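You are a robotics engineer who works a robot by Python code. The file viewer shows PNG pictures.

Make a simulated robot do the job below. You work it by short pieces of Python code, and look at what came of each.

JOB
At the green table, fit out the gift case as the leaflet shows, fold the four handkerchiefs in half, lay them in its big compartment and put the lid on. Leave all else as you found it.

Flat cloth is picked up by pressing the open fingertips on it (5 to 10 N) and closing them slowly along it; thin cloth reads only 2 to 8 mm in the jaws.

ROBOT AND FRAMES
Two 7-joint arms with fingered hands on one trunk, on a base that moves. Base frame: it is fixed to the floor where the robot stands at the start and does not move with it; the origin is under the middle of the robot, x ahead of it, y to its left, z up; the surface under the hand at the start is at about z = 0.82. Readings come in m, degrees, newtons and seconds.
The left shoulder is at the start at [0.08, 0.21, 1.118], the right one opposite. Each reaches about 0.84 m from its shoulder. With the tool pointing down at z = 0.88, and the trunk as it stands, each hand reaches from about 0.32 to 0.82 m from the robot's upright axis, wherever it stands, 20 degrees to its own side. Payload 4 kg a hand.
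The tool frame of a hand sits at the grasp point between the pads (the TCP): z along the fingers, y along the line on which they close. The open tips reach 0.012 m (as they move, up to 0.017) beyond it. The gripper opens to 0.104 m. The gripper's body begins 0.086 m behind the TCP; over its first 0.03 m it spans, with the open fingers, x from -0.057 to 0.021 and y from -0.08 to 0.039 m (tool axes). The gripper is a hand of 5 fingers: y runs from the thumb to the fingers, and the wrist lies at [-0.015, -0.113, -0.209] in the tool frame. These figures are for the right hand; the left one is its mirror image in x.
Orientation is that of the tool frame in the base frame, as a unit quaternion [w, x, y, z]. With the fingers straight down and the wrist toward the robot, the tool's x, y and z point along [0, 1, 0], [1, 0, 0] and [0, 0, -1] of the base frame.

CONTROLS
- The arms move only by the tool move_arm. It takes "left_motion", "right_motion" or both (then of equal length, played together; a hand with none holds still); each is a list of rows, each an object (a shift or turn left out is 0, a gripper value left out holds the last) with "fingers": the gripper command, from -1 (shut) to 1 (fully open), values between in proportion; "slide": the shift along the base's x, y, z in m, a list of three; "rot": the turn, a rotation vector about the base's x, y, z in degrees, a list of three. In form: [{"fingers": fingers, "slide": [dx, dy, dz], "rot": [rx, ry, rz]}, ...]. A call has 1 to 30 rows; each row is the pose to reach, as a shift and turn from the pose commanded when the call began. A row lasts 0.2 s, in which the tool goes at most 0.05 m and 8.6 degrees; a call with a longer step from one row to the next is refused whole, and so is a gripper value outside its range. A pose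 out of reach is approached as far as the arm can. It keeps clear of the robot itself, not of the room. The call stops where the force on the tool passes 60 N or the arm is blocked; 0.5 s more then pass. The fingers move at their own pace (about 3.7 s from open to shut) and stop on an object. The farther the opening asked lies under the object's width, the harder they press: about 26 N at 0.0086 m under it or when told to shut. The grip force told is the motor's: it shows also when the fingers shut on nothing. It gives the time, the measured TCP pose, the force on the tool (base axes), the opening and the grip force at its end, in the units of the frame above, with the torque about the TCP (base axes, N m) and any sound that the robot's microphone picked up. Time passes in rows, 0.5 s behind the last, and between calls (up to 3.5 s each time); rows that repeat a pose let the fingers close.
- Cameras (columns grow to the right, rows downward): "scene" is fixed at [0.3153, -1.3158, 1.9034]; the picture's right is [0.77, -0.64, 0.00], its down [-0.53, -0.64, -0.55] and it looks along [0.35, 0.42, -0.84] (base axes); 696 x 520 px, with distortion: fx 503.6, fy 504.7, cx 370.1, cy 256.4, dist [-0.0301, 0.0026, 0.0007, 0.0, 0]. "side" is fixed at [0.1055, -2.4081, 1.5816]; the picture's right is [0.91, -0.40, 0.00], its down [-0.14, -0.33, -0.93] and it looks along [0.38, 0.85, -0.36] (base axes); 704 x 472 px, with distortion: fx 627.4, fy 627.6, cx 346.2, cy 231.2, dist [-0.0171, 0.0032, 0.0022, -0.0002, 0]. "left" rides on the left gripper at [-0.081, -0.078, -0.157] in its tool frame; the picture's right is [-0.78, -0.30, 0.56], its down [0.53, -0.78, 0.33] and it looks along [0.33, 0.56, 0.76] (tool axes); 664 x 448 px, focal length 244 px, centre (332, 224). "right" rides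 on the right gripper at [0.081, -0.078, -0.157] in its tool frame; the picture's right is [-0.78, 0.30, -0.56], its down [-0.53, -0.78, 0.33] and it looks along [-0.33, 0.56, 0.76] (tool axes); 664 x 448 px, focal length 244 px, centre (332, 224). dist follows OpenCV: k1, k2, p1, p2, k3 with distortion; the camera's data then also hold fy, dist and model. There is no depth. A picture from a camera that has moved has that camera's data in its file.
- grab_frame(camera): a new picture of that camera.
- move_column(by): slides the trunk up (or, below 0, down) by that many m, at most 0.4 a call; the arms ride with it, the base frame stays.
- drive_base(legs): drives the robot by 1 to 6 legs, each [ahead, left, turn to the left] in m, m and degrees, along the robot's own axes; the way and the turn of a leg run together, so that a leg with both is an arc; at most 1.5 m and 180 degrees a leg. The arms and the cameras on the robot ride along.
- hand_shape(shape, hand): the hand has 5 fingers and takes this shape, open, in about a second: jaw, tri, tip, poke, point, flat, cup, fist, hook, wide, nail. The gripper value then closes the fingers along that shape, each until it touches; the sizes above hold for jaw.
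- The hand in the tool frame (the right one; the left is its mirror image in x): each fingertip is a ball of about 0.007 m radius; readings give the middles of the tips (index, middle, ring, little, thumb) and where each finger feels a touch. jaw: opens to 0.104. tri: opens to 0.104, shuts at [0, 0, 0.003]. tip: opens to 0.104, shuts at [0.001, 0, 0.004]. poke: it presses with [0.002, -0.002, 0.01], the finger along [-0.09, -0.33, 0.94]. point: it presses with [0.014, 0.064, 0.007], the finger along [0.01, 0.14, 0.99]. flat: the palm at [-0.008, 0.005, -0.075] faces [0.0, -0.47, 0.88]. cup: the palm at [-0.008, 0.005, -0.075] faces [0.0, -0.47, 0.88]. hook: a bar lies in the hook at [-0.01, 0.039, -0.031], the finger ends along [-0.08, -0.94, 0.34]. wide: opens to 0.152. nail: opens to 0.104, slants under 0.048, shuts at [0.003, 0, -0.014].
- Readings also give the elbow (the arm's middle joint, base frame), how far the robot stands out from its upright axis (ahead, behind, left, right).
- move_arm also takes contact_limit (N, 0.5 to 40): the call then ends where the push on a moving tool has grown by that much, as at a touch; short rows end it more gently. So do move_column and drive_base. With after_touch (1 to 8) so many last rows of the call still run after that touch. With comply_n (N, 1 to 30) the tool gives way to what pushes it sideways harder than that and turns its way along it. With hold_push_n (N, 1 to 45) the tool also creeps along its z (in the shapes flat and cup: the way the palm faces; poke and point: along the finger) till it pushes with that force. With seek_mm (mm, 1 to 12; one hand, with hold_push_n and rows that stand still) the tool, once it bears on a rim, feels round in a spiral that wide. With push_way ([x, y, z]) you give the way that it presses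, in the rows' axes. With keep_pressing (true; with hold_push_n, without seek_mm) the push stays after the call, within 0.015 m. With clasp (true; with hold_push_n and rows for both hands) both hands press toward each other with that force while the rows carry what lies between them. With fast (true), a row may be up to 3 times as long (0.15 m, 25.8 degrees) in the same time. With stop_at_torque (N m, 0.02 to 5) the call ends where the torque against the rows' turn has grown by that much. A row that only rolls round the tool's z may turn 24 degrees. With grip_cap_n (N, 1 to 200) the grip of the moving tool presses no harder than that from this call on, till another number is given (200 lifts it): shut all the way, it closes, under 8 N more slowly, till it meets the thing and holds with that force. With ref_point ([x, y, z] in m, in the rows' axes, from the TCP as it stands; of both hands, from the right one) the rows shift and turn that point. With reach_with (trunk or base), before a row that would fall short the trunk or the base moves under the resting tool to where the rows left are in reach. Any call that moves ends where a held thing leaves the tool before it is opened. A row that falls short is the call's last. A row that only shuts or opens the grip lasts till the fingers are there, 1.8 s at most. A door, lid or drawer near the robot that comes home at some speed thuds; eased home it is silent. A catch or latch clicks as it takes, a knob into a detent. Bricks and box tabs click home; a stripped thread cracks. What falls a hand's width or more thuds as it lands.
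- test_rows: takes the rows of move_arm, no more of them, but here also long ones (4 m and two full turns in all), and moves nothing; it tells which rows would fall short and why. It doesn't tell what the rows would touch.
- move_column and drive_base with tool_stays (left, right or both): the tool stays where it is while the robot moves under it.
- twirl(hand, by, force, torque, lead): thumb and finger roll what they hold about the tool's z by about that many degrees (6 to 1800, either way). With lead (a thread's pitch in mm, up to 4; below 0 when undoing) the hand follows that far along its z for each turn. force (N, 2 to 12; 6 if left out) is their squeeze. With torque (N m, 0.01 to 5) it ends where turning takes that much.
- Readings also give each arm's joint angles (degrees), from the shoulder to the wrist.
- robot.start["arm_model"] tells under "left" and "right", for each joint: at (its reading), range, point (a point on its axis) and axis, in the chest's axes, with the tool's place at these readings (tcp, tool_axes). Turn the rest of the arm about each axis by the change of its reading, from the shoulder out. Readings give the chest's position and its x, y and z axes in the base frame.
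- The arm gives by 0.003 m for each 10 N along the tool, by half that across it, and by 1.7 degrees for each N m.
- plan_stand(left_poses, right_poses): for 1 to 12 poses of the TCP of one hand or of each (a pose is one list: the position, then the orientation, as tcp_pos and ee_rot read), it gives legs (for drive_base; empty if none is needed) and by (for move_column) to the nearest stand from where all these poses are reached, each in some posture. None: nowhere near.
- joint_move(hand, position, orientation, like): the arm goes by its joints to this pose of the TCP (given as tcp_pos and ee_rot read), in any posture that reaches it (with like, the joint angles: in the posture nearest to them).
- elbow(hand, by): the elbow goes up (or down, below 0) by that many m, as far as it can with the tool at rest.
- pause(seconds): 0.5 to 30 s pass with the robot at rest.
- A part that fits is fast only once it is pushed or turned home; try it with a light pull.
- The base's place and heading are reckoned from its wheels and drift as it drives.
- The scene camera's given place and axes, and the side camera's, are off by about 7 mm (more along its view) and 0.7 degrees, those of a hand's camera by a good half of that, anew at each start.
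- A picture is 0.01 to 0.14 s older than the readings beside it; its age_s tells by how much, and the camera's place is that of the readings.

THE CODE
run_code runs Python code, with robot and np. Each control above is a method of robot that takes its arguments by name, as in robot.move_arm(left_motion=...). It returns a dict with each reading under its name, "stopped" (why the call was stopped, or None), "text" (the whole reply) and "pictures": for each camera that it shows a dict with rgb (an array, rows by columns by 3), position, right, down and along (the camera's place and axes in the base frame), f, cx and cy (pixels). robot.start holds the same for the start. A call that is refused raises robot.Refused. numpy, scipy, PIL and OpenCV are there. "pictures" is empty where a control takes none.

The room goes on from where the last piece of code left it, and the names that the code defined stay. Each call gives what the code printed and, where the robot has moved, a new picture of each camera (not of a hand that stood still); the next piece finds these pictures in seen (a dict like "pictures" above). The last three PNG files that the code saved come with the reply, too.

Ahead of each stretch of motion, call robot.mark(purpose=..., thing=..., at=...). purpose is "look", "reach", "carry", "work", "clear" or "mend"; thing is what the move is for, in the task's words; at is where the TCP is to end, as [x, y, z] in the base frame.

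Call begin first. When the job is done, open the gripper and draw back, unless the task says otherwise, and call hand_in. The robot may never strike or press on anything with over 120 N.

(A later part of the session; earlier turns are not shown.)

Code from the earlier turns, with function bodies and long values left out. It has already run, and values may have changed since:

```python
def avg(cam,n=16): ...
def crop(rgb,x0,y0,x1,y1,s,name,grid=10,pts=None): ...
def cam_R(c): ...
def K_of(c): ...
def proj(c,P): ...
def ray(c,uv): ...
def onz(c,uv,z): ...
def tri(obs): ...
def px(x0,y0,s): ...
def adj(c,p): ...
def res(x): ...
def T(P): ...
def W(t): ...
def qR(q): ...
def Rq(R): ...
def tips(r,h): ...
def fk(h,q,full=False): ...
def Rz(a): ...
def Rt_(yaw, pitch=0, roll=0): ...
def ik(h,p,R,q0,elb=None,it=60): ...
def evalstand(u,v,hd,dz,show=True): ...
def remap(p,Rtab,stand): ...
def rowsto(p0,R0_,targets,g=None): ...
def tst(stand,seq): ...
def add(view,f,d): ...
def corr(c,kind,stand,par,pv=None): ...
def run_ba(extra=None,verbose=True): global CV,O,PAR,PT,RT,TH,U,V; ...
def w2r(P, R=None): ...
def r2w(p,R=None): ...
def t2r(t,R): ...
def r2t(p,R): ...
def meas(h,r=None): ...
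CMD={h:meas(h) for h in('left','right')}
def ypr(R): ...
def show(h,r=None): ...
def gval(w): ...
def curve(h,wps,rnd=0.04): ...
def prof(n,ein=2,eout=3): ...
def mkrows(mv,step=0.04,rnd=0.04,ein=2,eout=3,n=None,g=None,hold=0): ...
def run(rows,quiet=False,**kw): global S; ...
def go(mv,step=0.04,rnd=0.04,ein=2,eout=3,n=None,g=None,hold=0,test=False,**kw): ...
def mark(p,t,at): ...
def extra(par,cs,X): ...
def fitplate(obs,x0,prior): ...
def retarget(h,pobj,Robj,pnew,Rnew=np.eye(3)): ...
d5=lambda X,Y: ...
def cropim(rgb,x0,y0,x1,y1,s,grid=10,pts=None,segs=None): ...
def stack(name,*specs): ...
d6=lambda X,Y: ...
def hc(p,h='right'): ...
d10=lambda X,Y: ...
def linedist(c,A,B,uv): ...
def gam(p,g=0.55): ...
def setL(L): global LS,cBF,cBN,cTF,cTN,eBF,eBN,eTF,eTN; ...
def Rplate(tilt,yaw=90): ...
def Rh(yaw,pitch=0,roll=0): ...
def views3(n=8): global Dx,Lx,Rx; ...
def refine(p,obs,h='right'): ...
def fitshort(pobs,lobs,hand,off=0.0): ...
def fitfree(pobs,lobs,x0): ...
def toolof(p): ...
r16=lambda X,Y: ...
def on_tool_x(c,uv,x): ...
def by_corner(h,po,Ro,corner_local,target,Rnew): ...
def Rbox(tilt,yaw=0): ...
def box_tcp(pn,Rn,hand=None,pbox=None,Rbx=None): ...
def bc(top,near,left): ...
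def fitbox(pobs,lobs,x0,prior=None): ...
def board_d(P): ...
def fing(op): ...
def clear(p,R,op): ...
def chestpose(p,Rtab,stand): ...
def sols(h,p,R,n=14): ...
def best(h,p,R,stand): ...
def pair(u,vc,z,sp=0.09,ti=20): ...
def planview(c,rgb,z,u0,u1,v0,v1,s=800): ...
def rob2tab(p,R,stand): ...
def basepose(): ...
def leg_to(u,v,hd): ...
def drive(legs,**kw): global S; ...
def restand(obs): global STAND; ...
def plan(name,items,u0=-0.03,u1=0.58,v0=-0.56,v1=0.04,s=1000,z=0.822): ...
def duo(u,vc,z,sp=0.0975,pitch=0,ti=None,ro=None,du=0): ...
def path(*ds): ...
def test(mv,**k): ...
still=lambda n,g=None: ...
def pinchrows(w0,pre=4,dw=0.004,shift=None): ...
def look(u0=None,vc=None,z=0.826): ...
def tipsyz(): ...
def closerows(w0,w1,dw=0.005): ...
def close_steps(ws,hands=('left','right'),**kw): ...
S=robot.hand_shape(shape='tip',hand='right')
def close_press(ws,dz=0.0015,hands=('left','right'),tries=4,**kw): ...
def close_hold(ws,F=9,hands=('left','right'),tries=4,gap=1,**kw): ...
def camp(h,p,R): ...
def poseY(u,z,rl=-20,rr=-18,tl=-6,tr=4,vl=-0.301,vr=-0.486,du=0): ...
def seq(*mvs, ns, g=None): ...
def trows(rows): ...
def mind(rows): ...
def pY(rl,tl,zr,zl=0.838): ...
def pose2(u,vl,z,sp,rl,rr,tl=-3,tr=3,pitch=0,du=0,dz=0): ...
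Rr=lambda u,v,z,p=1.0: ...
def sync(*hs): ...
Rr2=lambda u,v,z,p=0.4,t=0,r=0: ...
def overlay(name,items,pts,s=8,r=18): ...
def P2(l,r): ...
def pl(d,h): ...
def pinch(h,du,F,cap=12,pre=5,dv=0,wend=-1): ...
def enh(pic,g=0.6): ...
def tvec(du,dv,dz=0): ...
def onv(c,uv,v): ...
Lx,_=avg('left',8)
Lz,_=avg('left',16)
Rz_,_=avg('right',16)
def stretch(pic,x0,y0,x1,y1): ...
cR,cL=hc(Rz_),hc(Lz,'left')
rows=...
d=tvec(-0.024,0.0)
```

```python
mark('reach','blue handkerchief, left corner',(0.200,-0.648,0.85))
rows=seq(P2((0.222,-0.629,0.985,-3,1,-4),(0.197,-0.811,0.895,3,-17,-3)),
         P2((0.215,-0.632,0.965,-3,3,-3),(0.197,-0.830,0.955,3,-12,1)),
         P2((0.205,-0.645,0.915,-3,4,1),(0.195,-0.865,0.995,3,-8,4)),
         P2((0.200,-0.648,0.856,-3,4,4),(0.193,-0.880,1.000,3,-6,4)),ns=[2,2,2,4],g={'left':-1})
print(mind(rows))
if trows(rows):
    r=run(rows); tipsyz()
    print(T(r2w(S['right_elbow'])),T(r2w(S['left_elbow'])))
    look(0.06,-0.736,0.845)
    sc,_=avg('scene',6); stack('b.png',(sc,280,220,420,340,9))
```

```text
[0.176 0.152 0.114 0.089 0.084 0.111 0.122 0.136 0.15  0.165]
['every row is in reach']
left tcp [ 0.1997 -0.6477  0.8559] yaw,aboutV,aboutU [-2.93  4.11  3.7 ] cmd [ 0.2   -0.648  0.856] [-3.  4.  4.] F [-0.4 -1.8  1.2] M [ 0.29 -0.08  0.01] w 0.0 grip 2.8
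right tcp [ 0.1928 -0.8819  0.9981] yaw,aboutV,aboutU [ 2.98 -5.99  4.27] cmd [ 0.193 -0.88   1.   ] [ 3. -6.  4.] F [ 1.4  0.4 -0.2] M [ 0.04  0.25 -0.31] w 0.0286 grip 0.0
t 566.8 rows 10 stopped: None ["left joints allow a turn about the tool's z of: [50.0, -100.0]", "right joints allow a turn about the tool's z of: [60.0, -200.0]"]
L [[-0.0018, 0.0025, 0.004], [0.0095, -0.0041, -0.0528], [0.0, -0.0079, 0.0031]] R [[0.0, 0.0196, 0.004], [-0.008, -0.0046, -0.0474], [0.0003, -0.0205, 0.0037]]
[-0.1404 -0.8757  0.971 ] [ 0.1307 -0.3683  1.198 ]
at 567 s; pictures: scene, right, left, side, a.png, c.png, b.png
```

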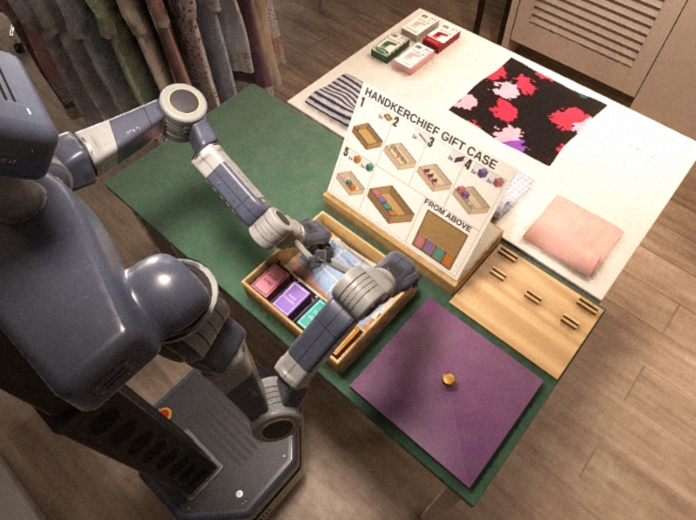

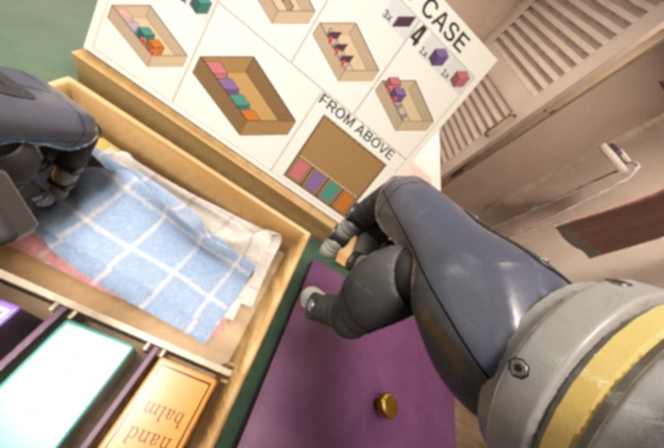

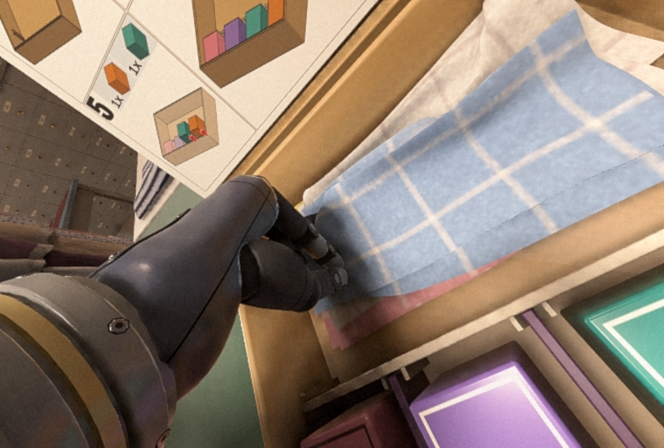

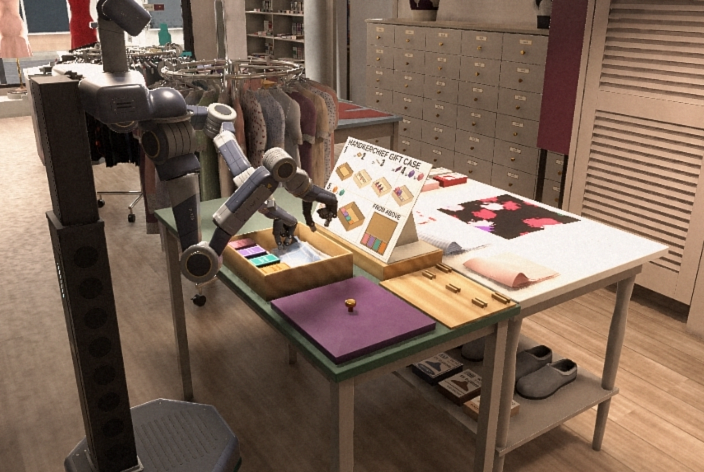

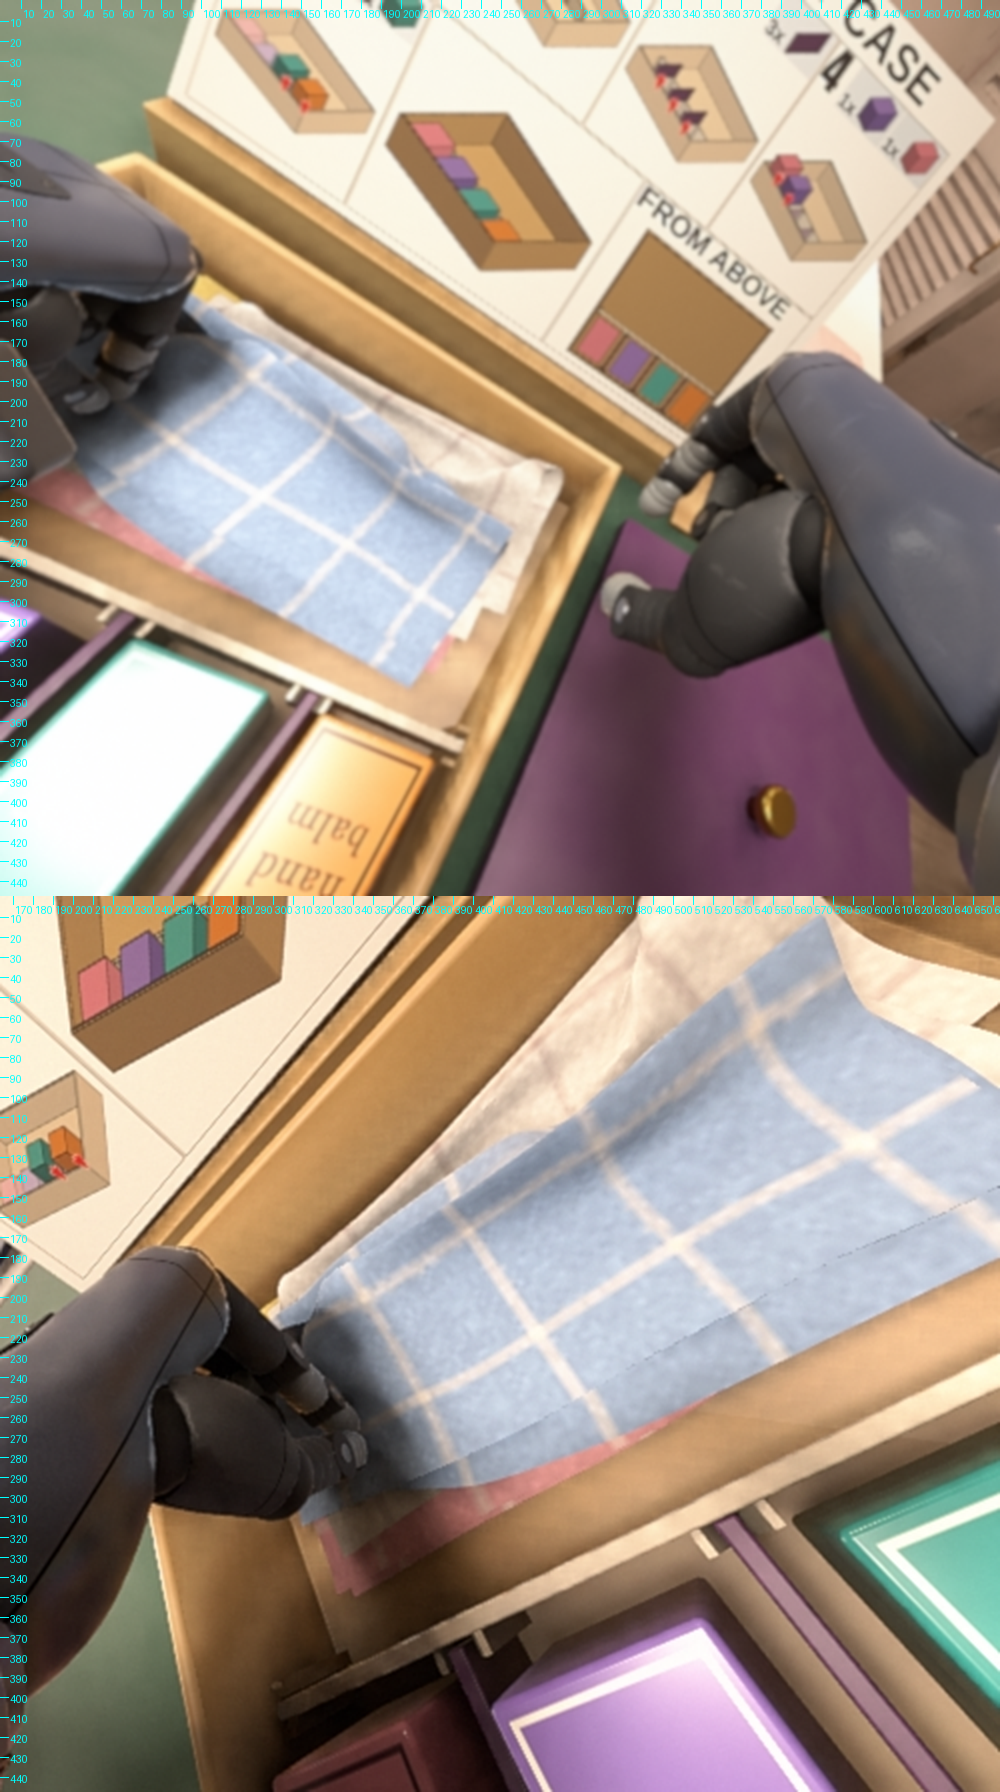

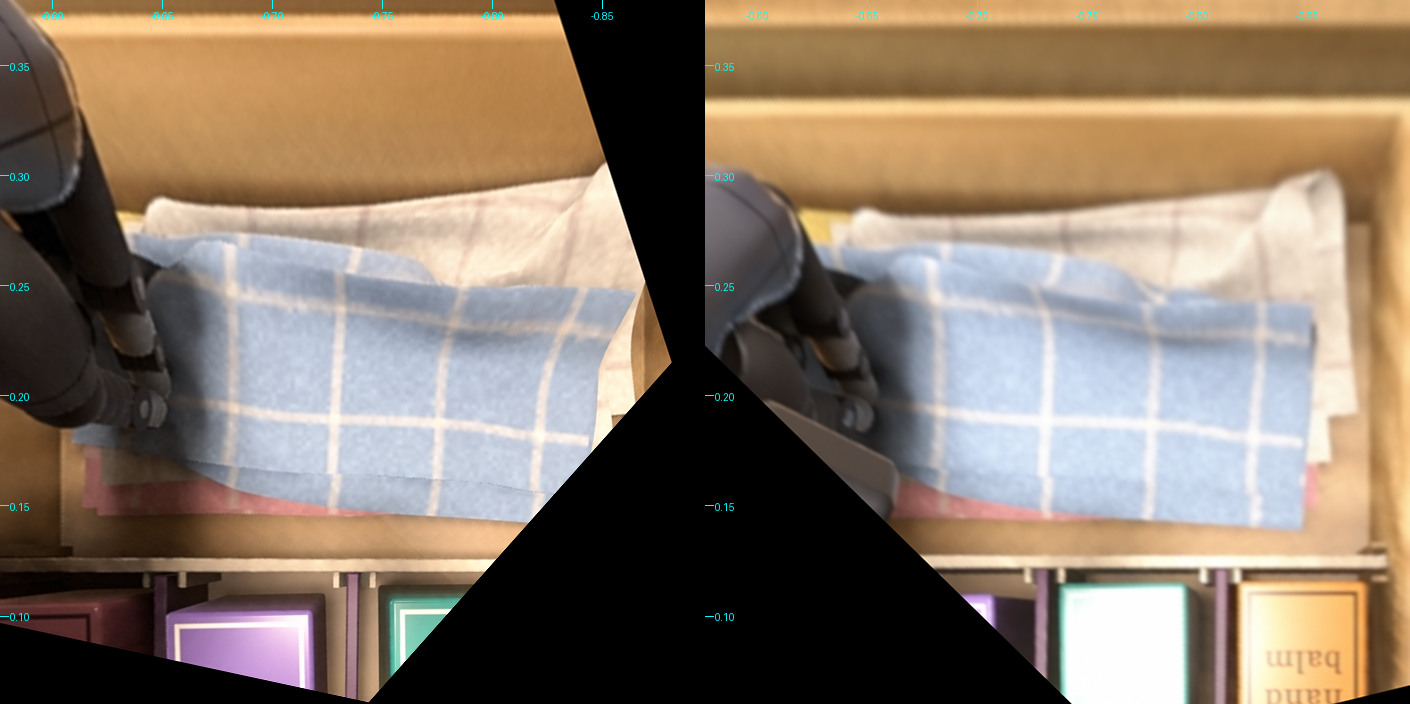

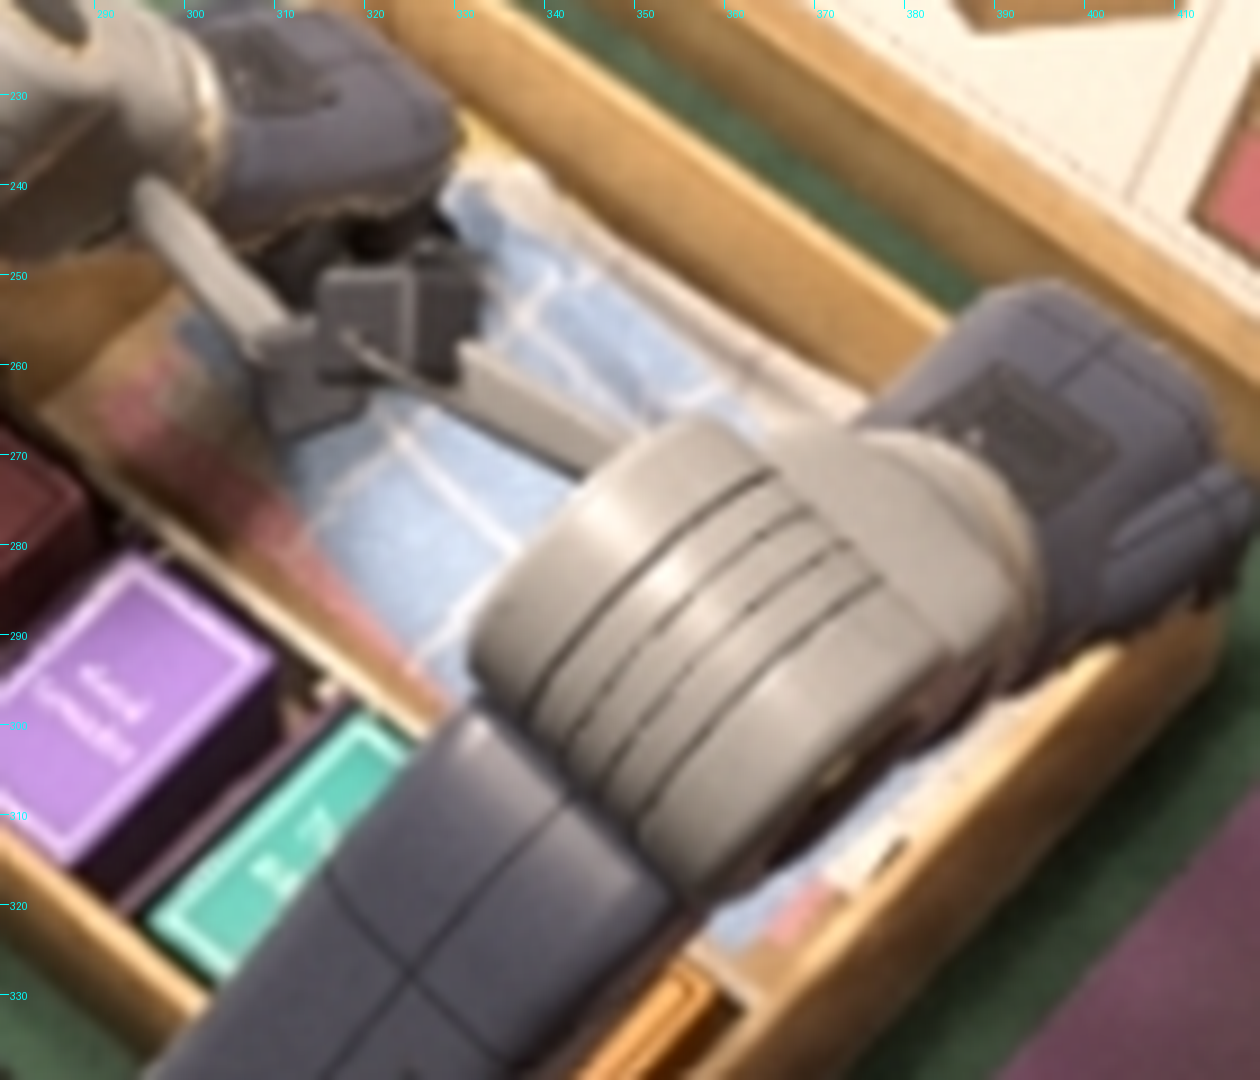

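```python
def drag(h,du,dv,F,pre=7):
    r=run({h+'_motion':[{'slide':[0,0,0]}]*pre},hold_push_n=F,push_way=[0,0,-1]); sync(h)
    if r['stopped']: return r
    d=tvec(du,dv); n=max(4,int(np.hypot(du,dv)/0.005)+1); f=prof(n,1,2)
    r=run({h+'_motion':[{'slide':list(map(float,d*k))} for k in f]},hold_push_n=F,push_way=[0,0,-1]); sync(h)
    return r
mark('work','blue handkerchief, left corner',(0.228,-0.648,0.848))
r=drag('left',0.028,0.0,4.2,pre=9)
look(0.06,-0.736,0.845)
stack('b.png',(enh(Lx,0.6),280,220,500,420,6))
```

```text
left tcp [ 0.1998 -0.648   0.8475] yaw,aboutV,aboutU [-2.85  4.2   3.63] cmd [ 0.1998 -0.648   0.8475] [-2.85  4.2   3.63] F [ 0.4 -1.4  0.9] M [ 0.26 -0.02  0.14] w 0.0 grip 11.8
t 569.1 rows 9 stopped: None ["left joints allow a turn about the tool's z of: [50.0, -100.0]"]
left tcp [ 0.2277 -0.6478  0.8441] yaw,aboutV,aboutU [-2.93  4.2   3.63] cmd [ 0.2277 -0.6478  0.8441] [-2.93  4.2   3.63] F [-1.3  0.1  3.7] M [-0.1  -0.07  0.01] w 0.0 grip 12.4
t 570.7 rows 6 stopped: None ["left joints allow a turn about the tool's z of: [50.0, -80.0]"]
at 571 s; pictures: scene, left, side, a.png, c.png, b.png
```

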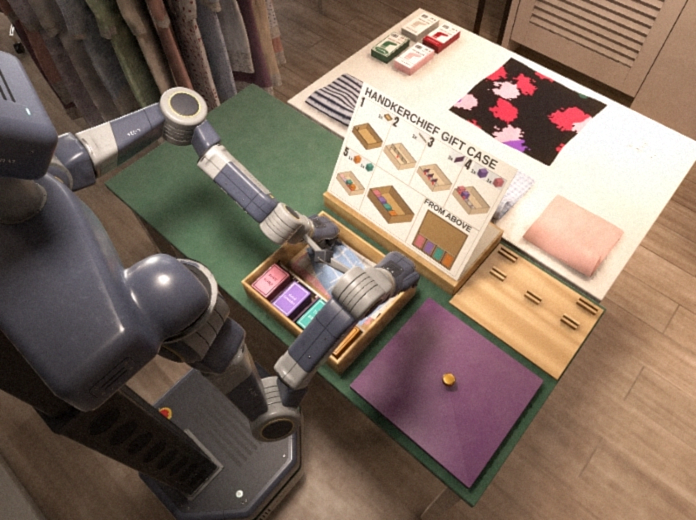

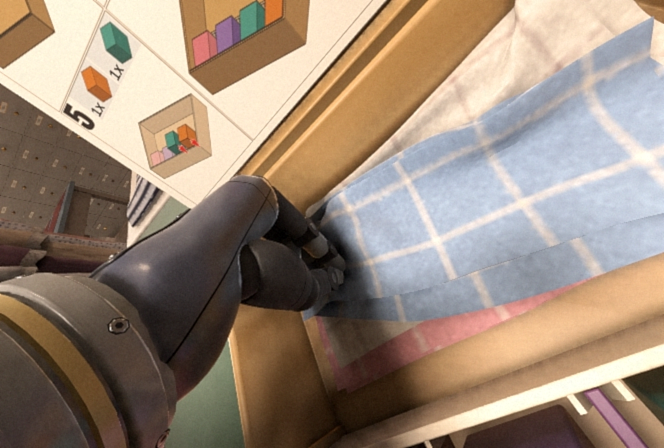

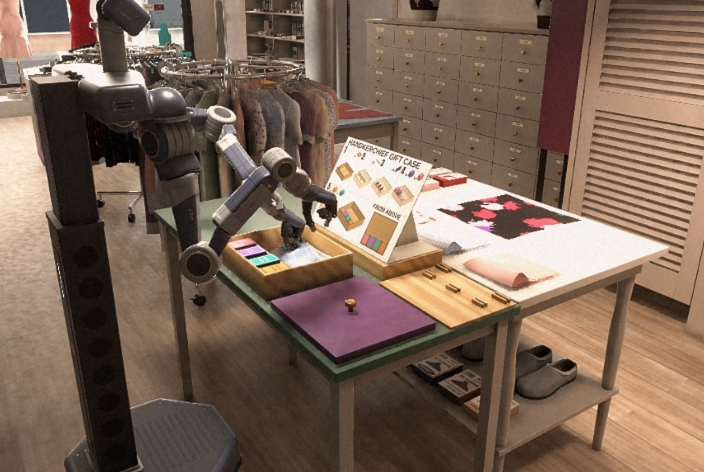

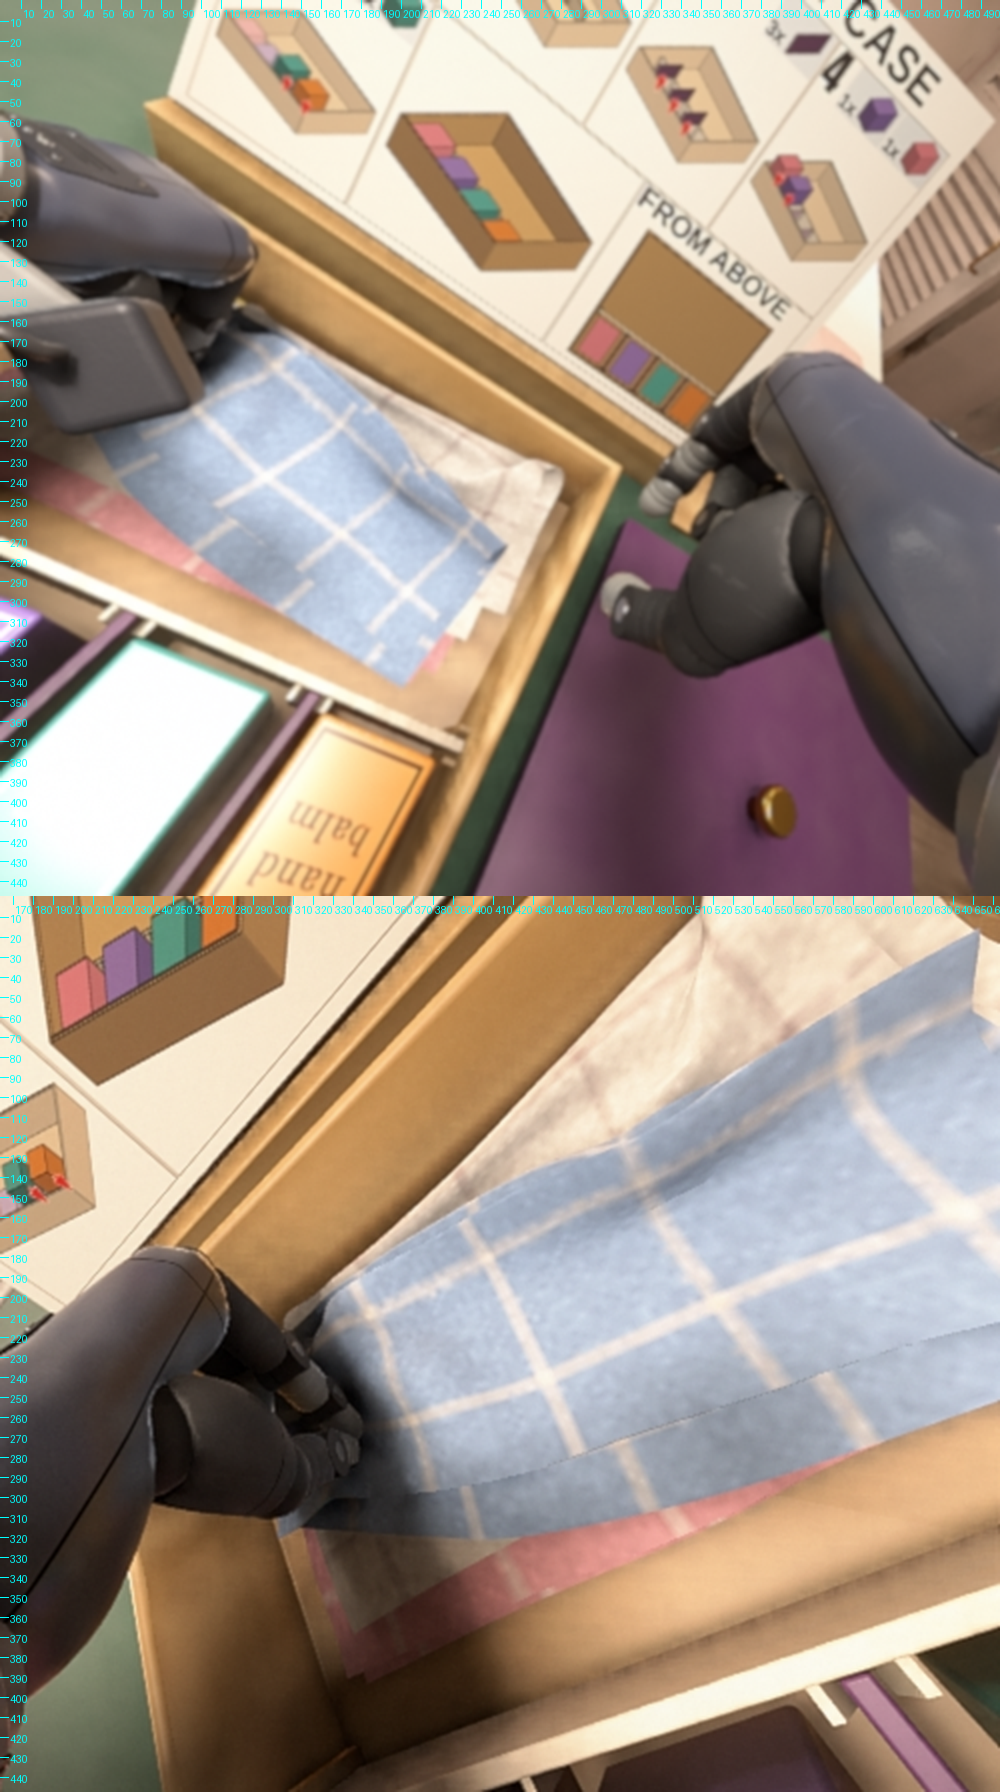

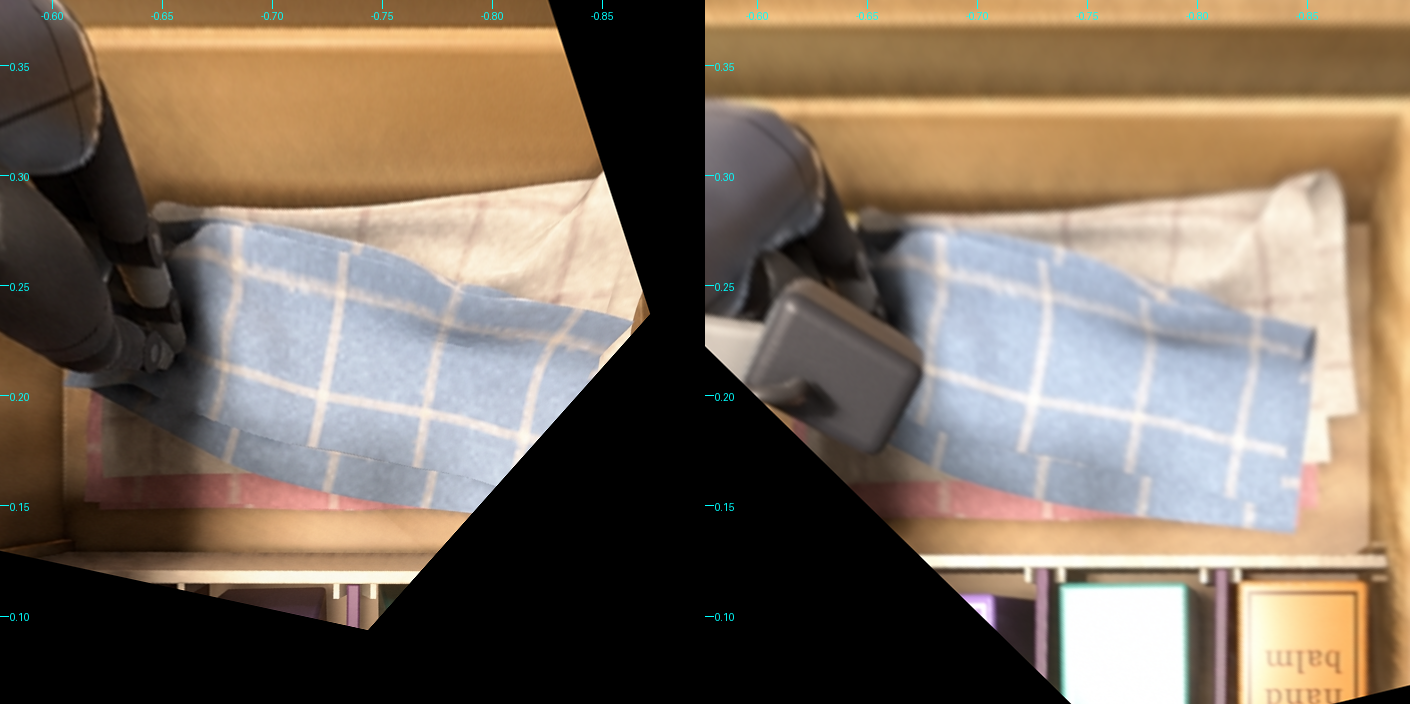

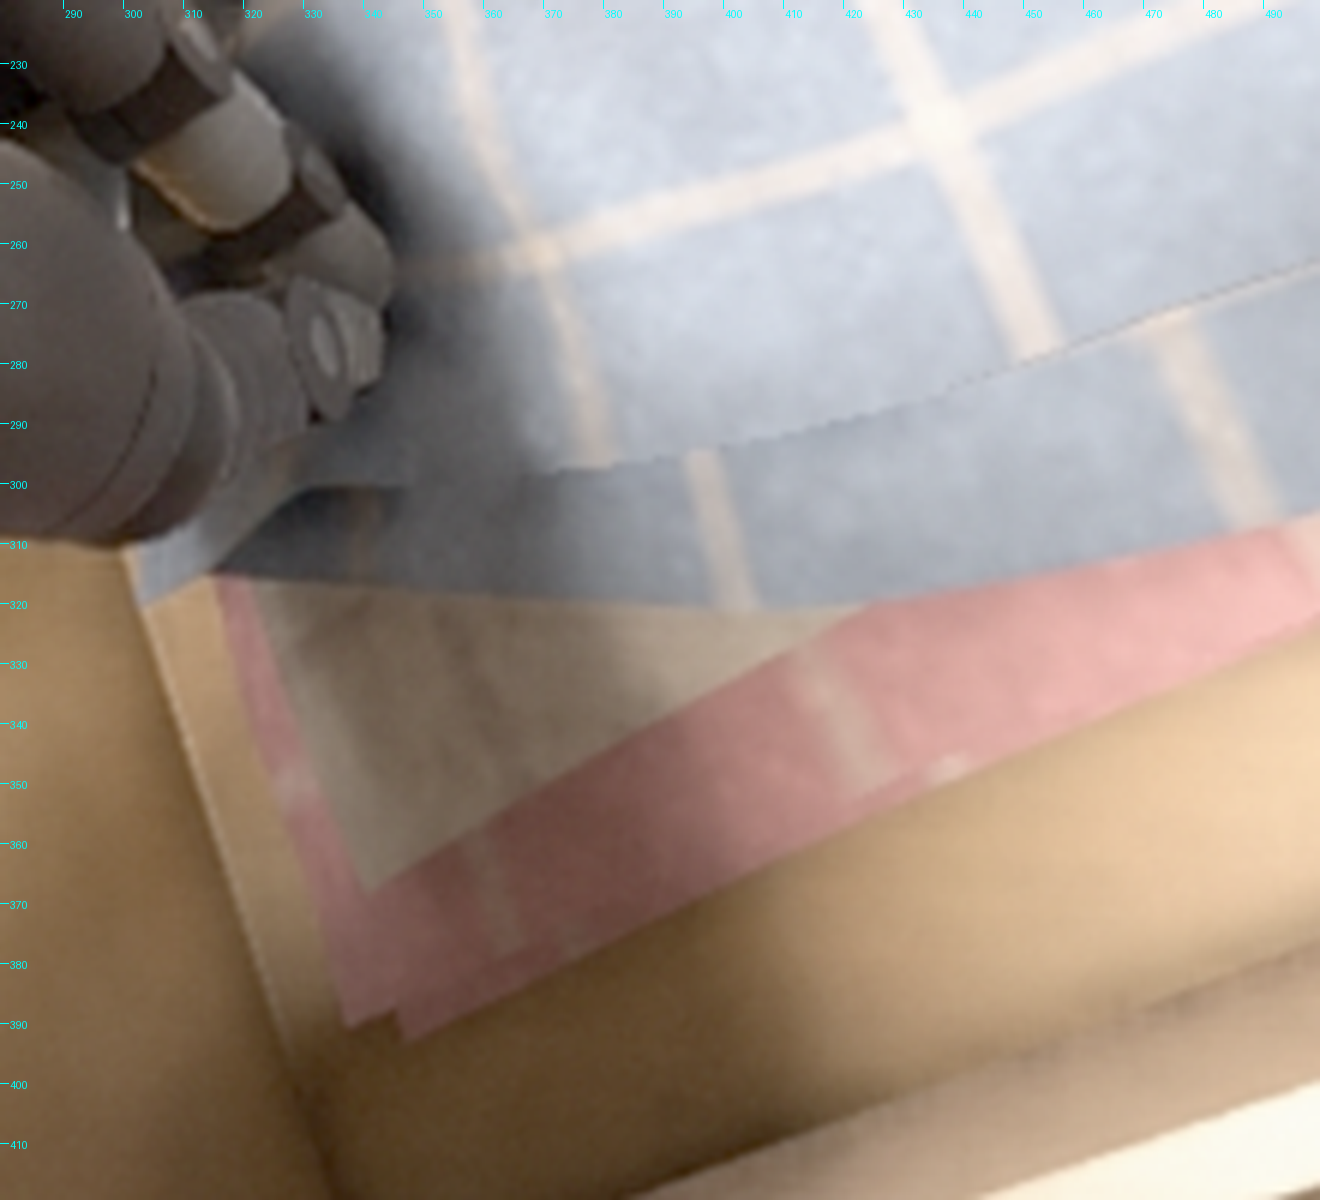

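```python
import inspect
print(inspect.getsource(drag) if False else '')
print(CMD)
show() if False else None
look(0.06,-0.736,0.845)
```

```text
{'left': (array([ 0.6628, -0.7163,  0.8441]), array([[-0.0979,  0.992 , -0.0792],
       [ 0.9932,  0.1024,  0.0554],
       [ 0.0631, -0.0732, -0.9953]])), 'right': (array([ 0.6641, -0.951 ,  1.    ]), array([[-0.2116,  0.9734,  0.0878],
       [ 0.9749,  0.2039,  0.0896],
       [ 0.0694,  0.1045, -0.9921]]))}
at 571 s; pictures: a.png, c.png
```

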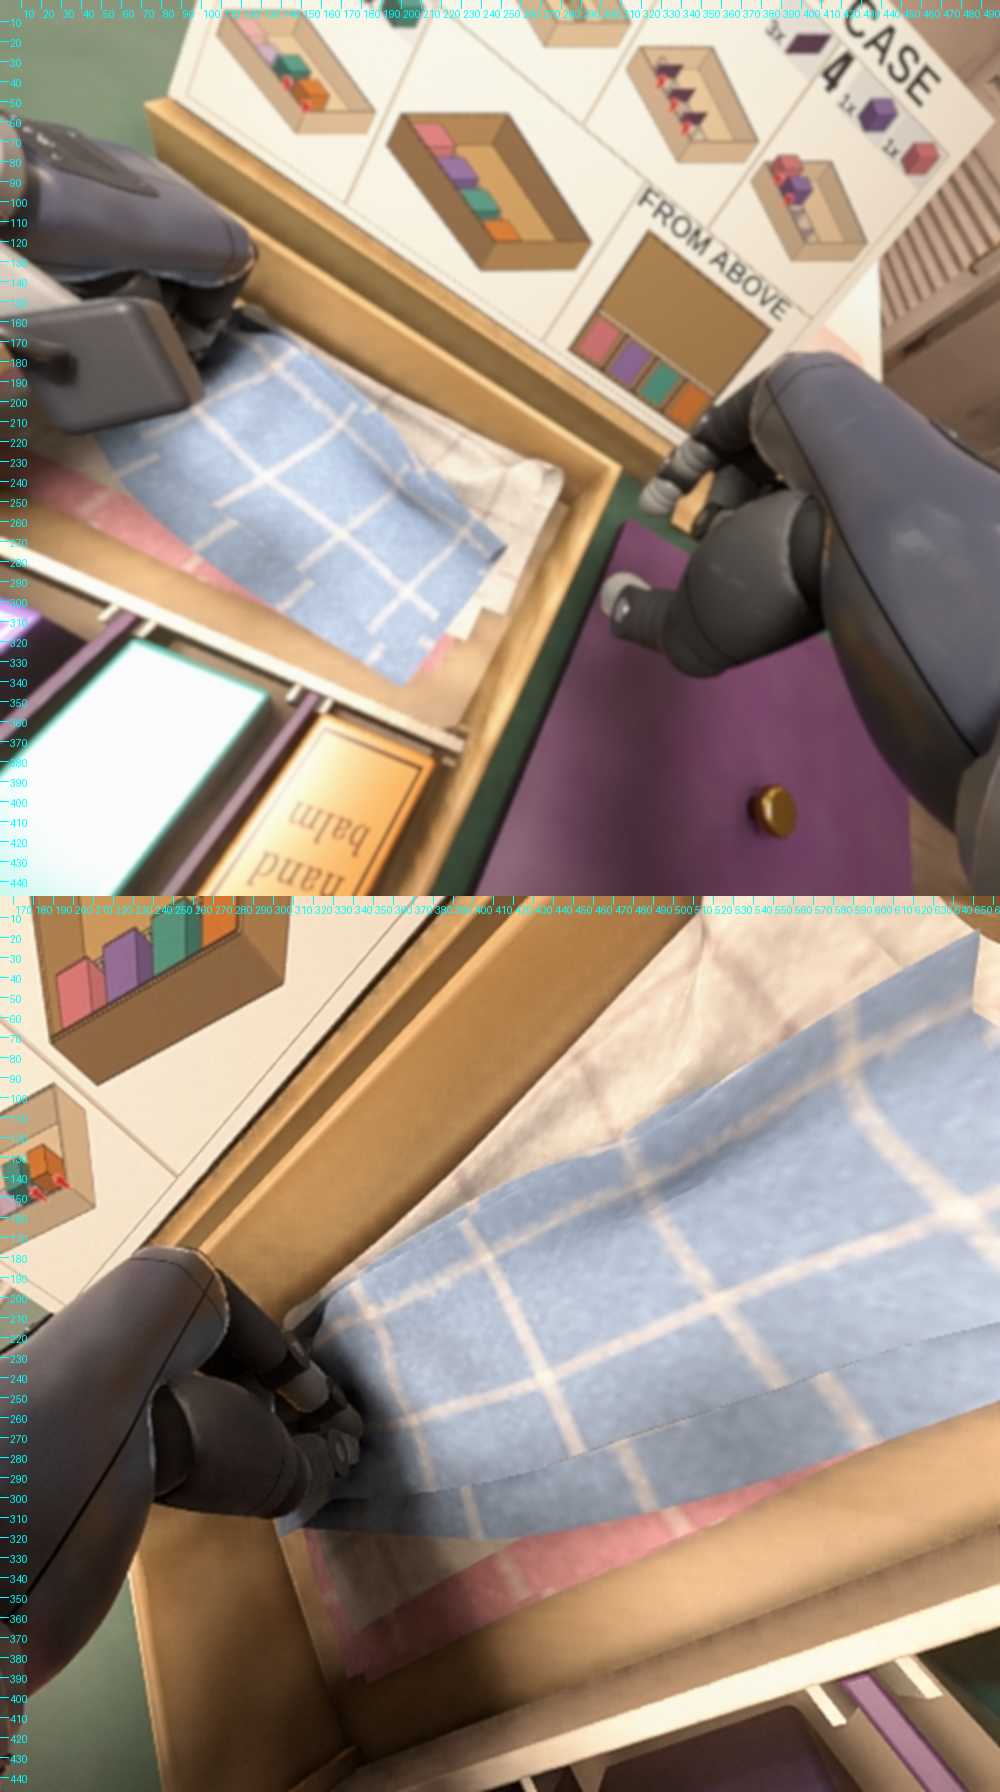

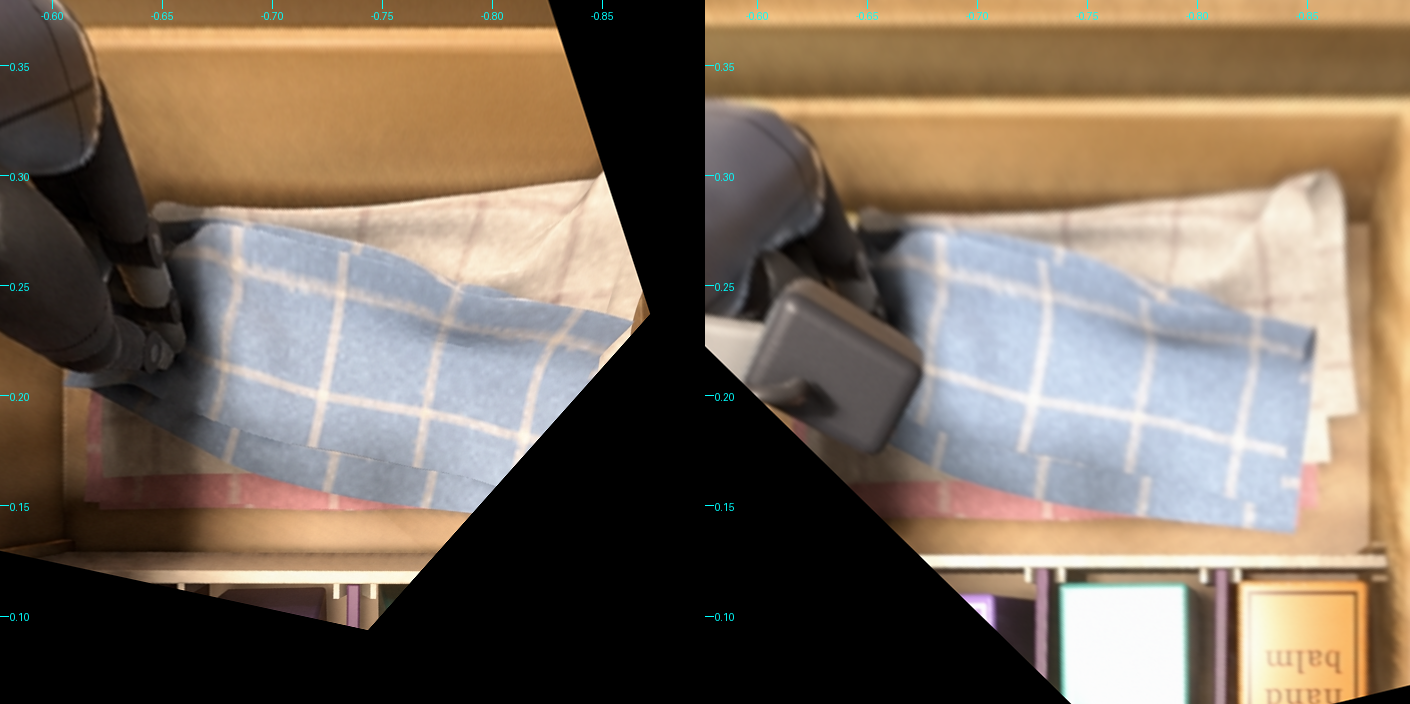

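```python
mark('work','blue handkerchief',(0.198,-0.648,0.844))
drag('left',-0.03,0,4.2,pre=2)
look(0.06,-0.736,0.845)
```

```text
left tcp [ 0.2278 -0.6477  0.8441] yaw,aboutV,aboutU [-2.77  4.11  3.71] cmd [ 0.2278 -0.6477  0.8441] [-2.77  4.11  3.71] F [-1.5 -0.4  3.5] M [-0.04 -0.16  0.04] w 0.0 grip 12.3
t 571.2 rows 2 stopped: None ["left joints allow a turn about the tool's z of: [50.0, -80.0]"]
left tcp [ 0.199  -0.6472  0.8441] yaw,aboutV,aboutU [-2.78  4.03  3.62] cmd [ 0.199  -0.6472  0.8441] [-2.78  4.03  3.62] F [ 3.2 -2.5  4.6] M [0.53 0.01 0.08] w 0.0 grip 11.8
t 573.0 rows 7 stopped: None ["left joints allow a turn about the tool's z of: [60.0, -100.0]"]
at 573 s; pictures: scene, left, side, a.png, c.png
```

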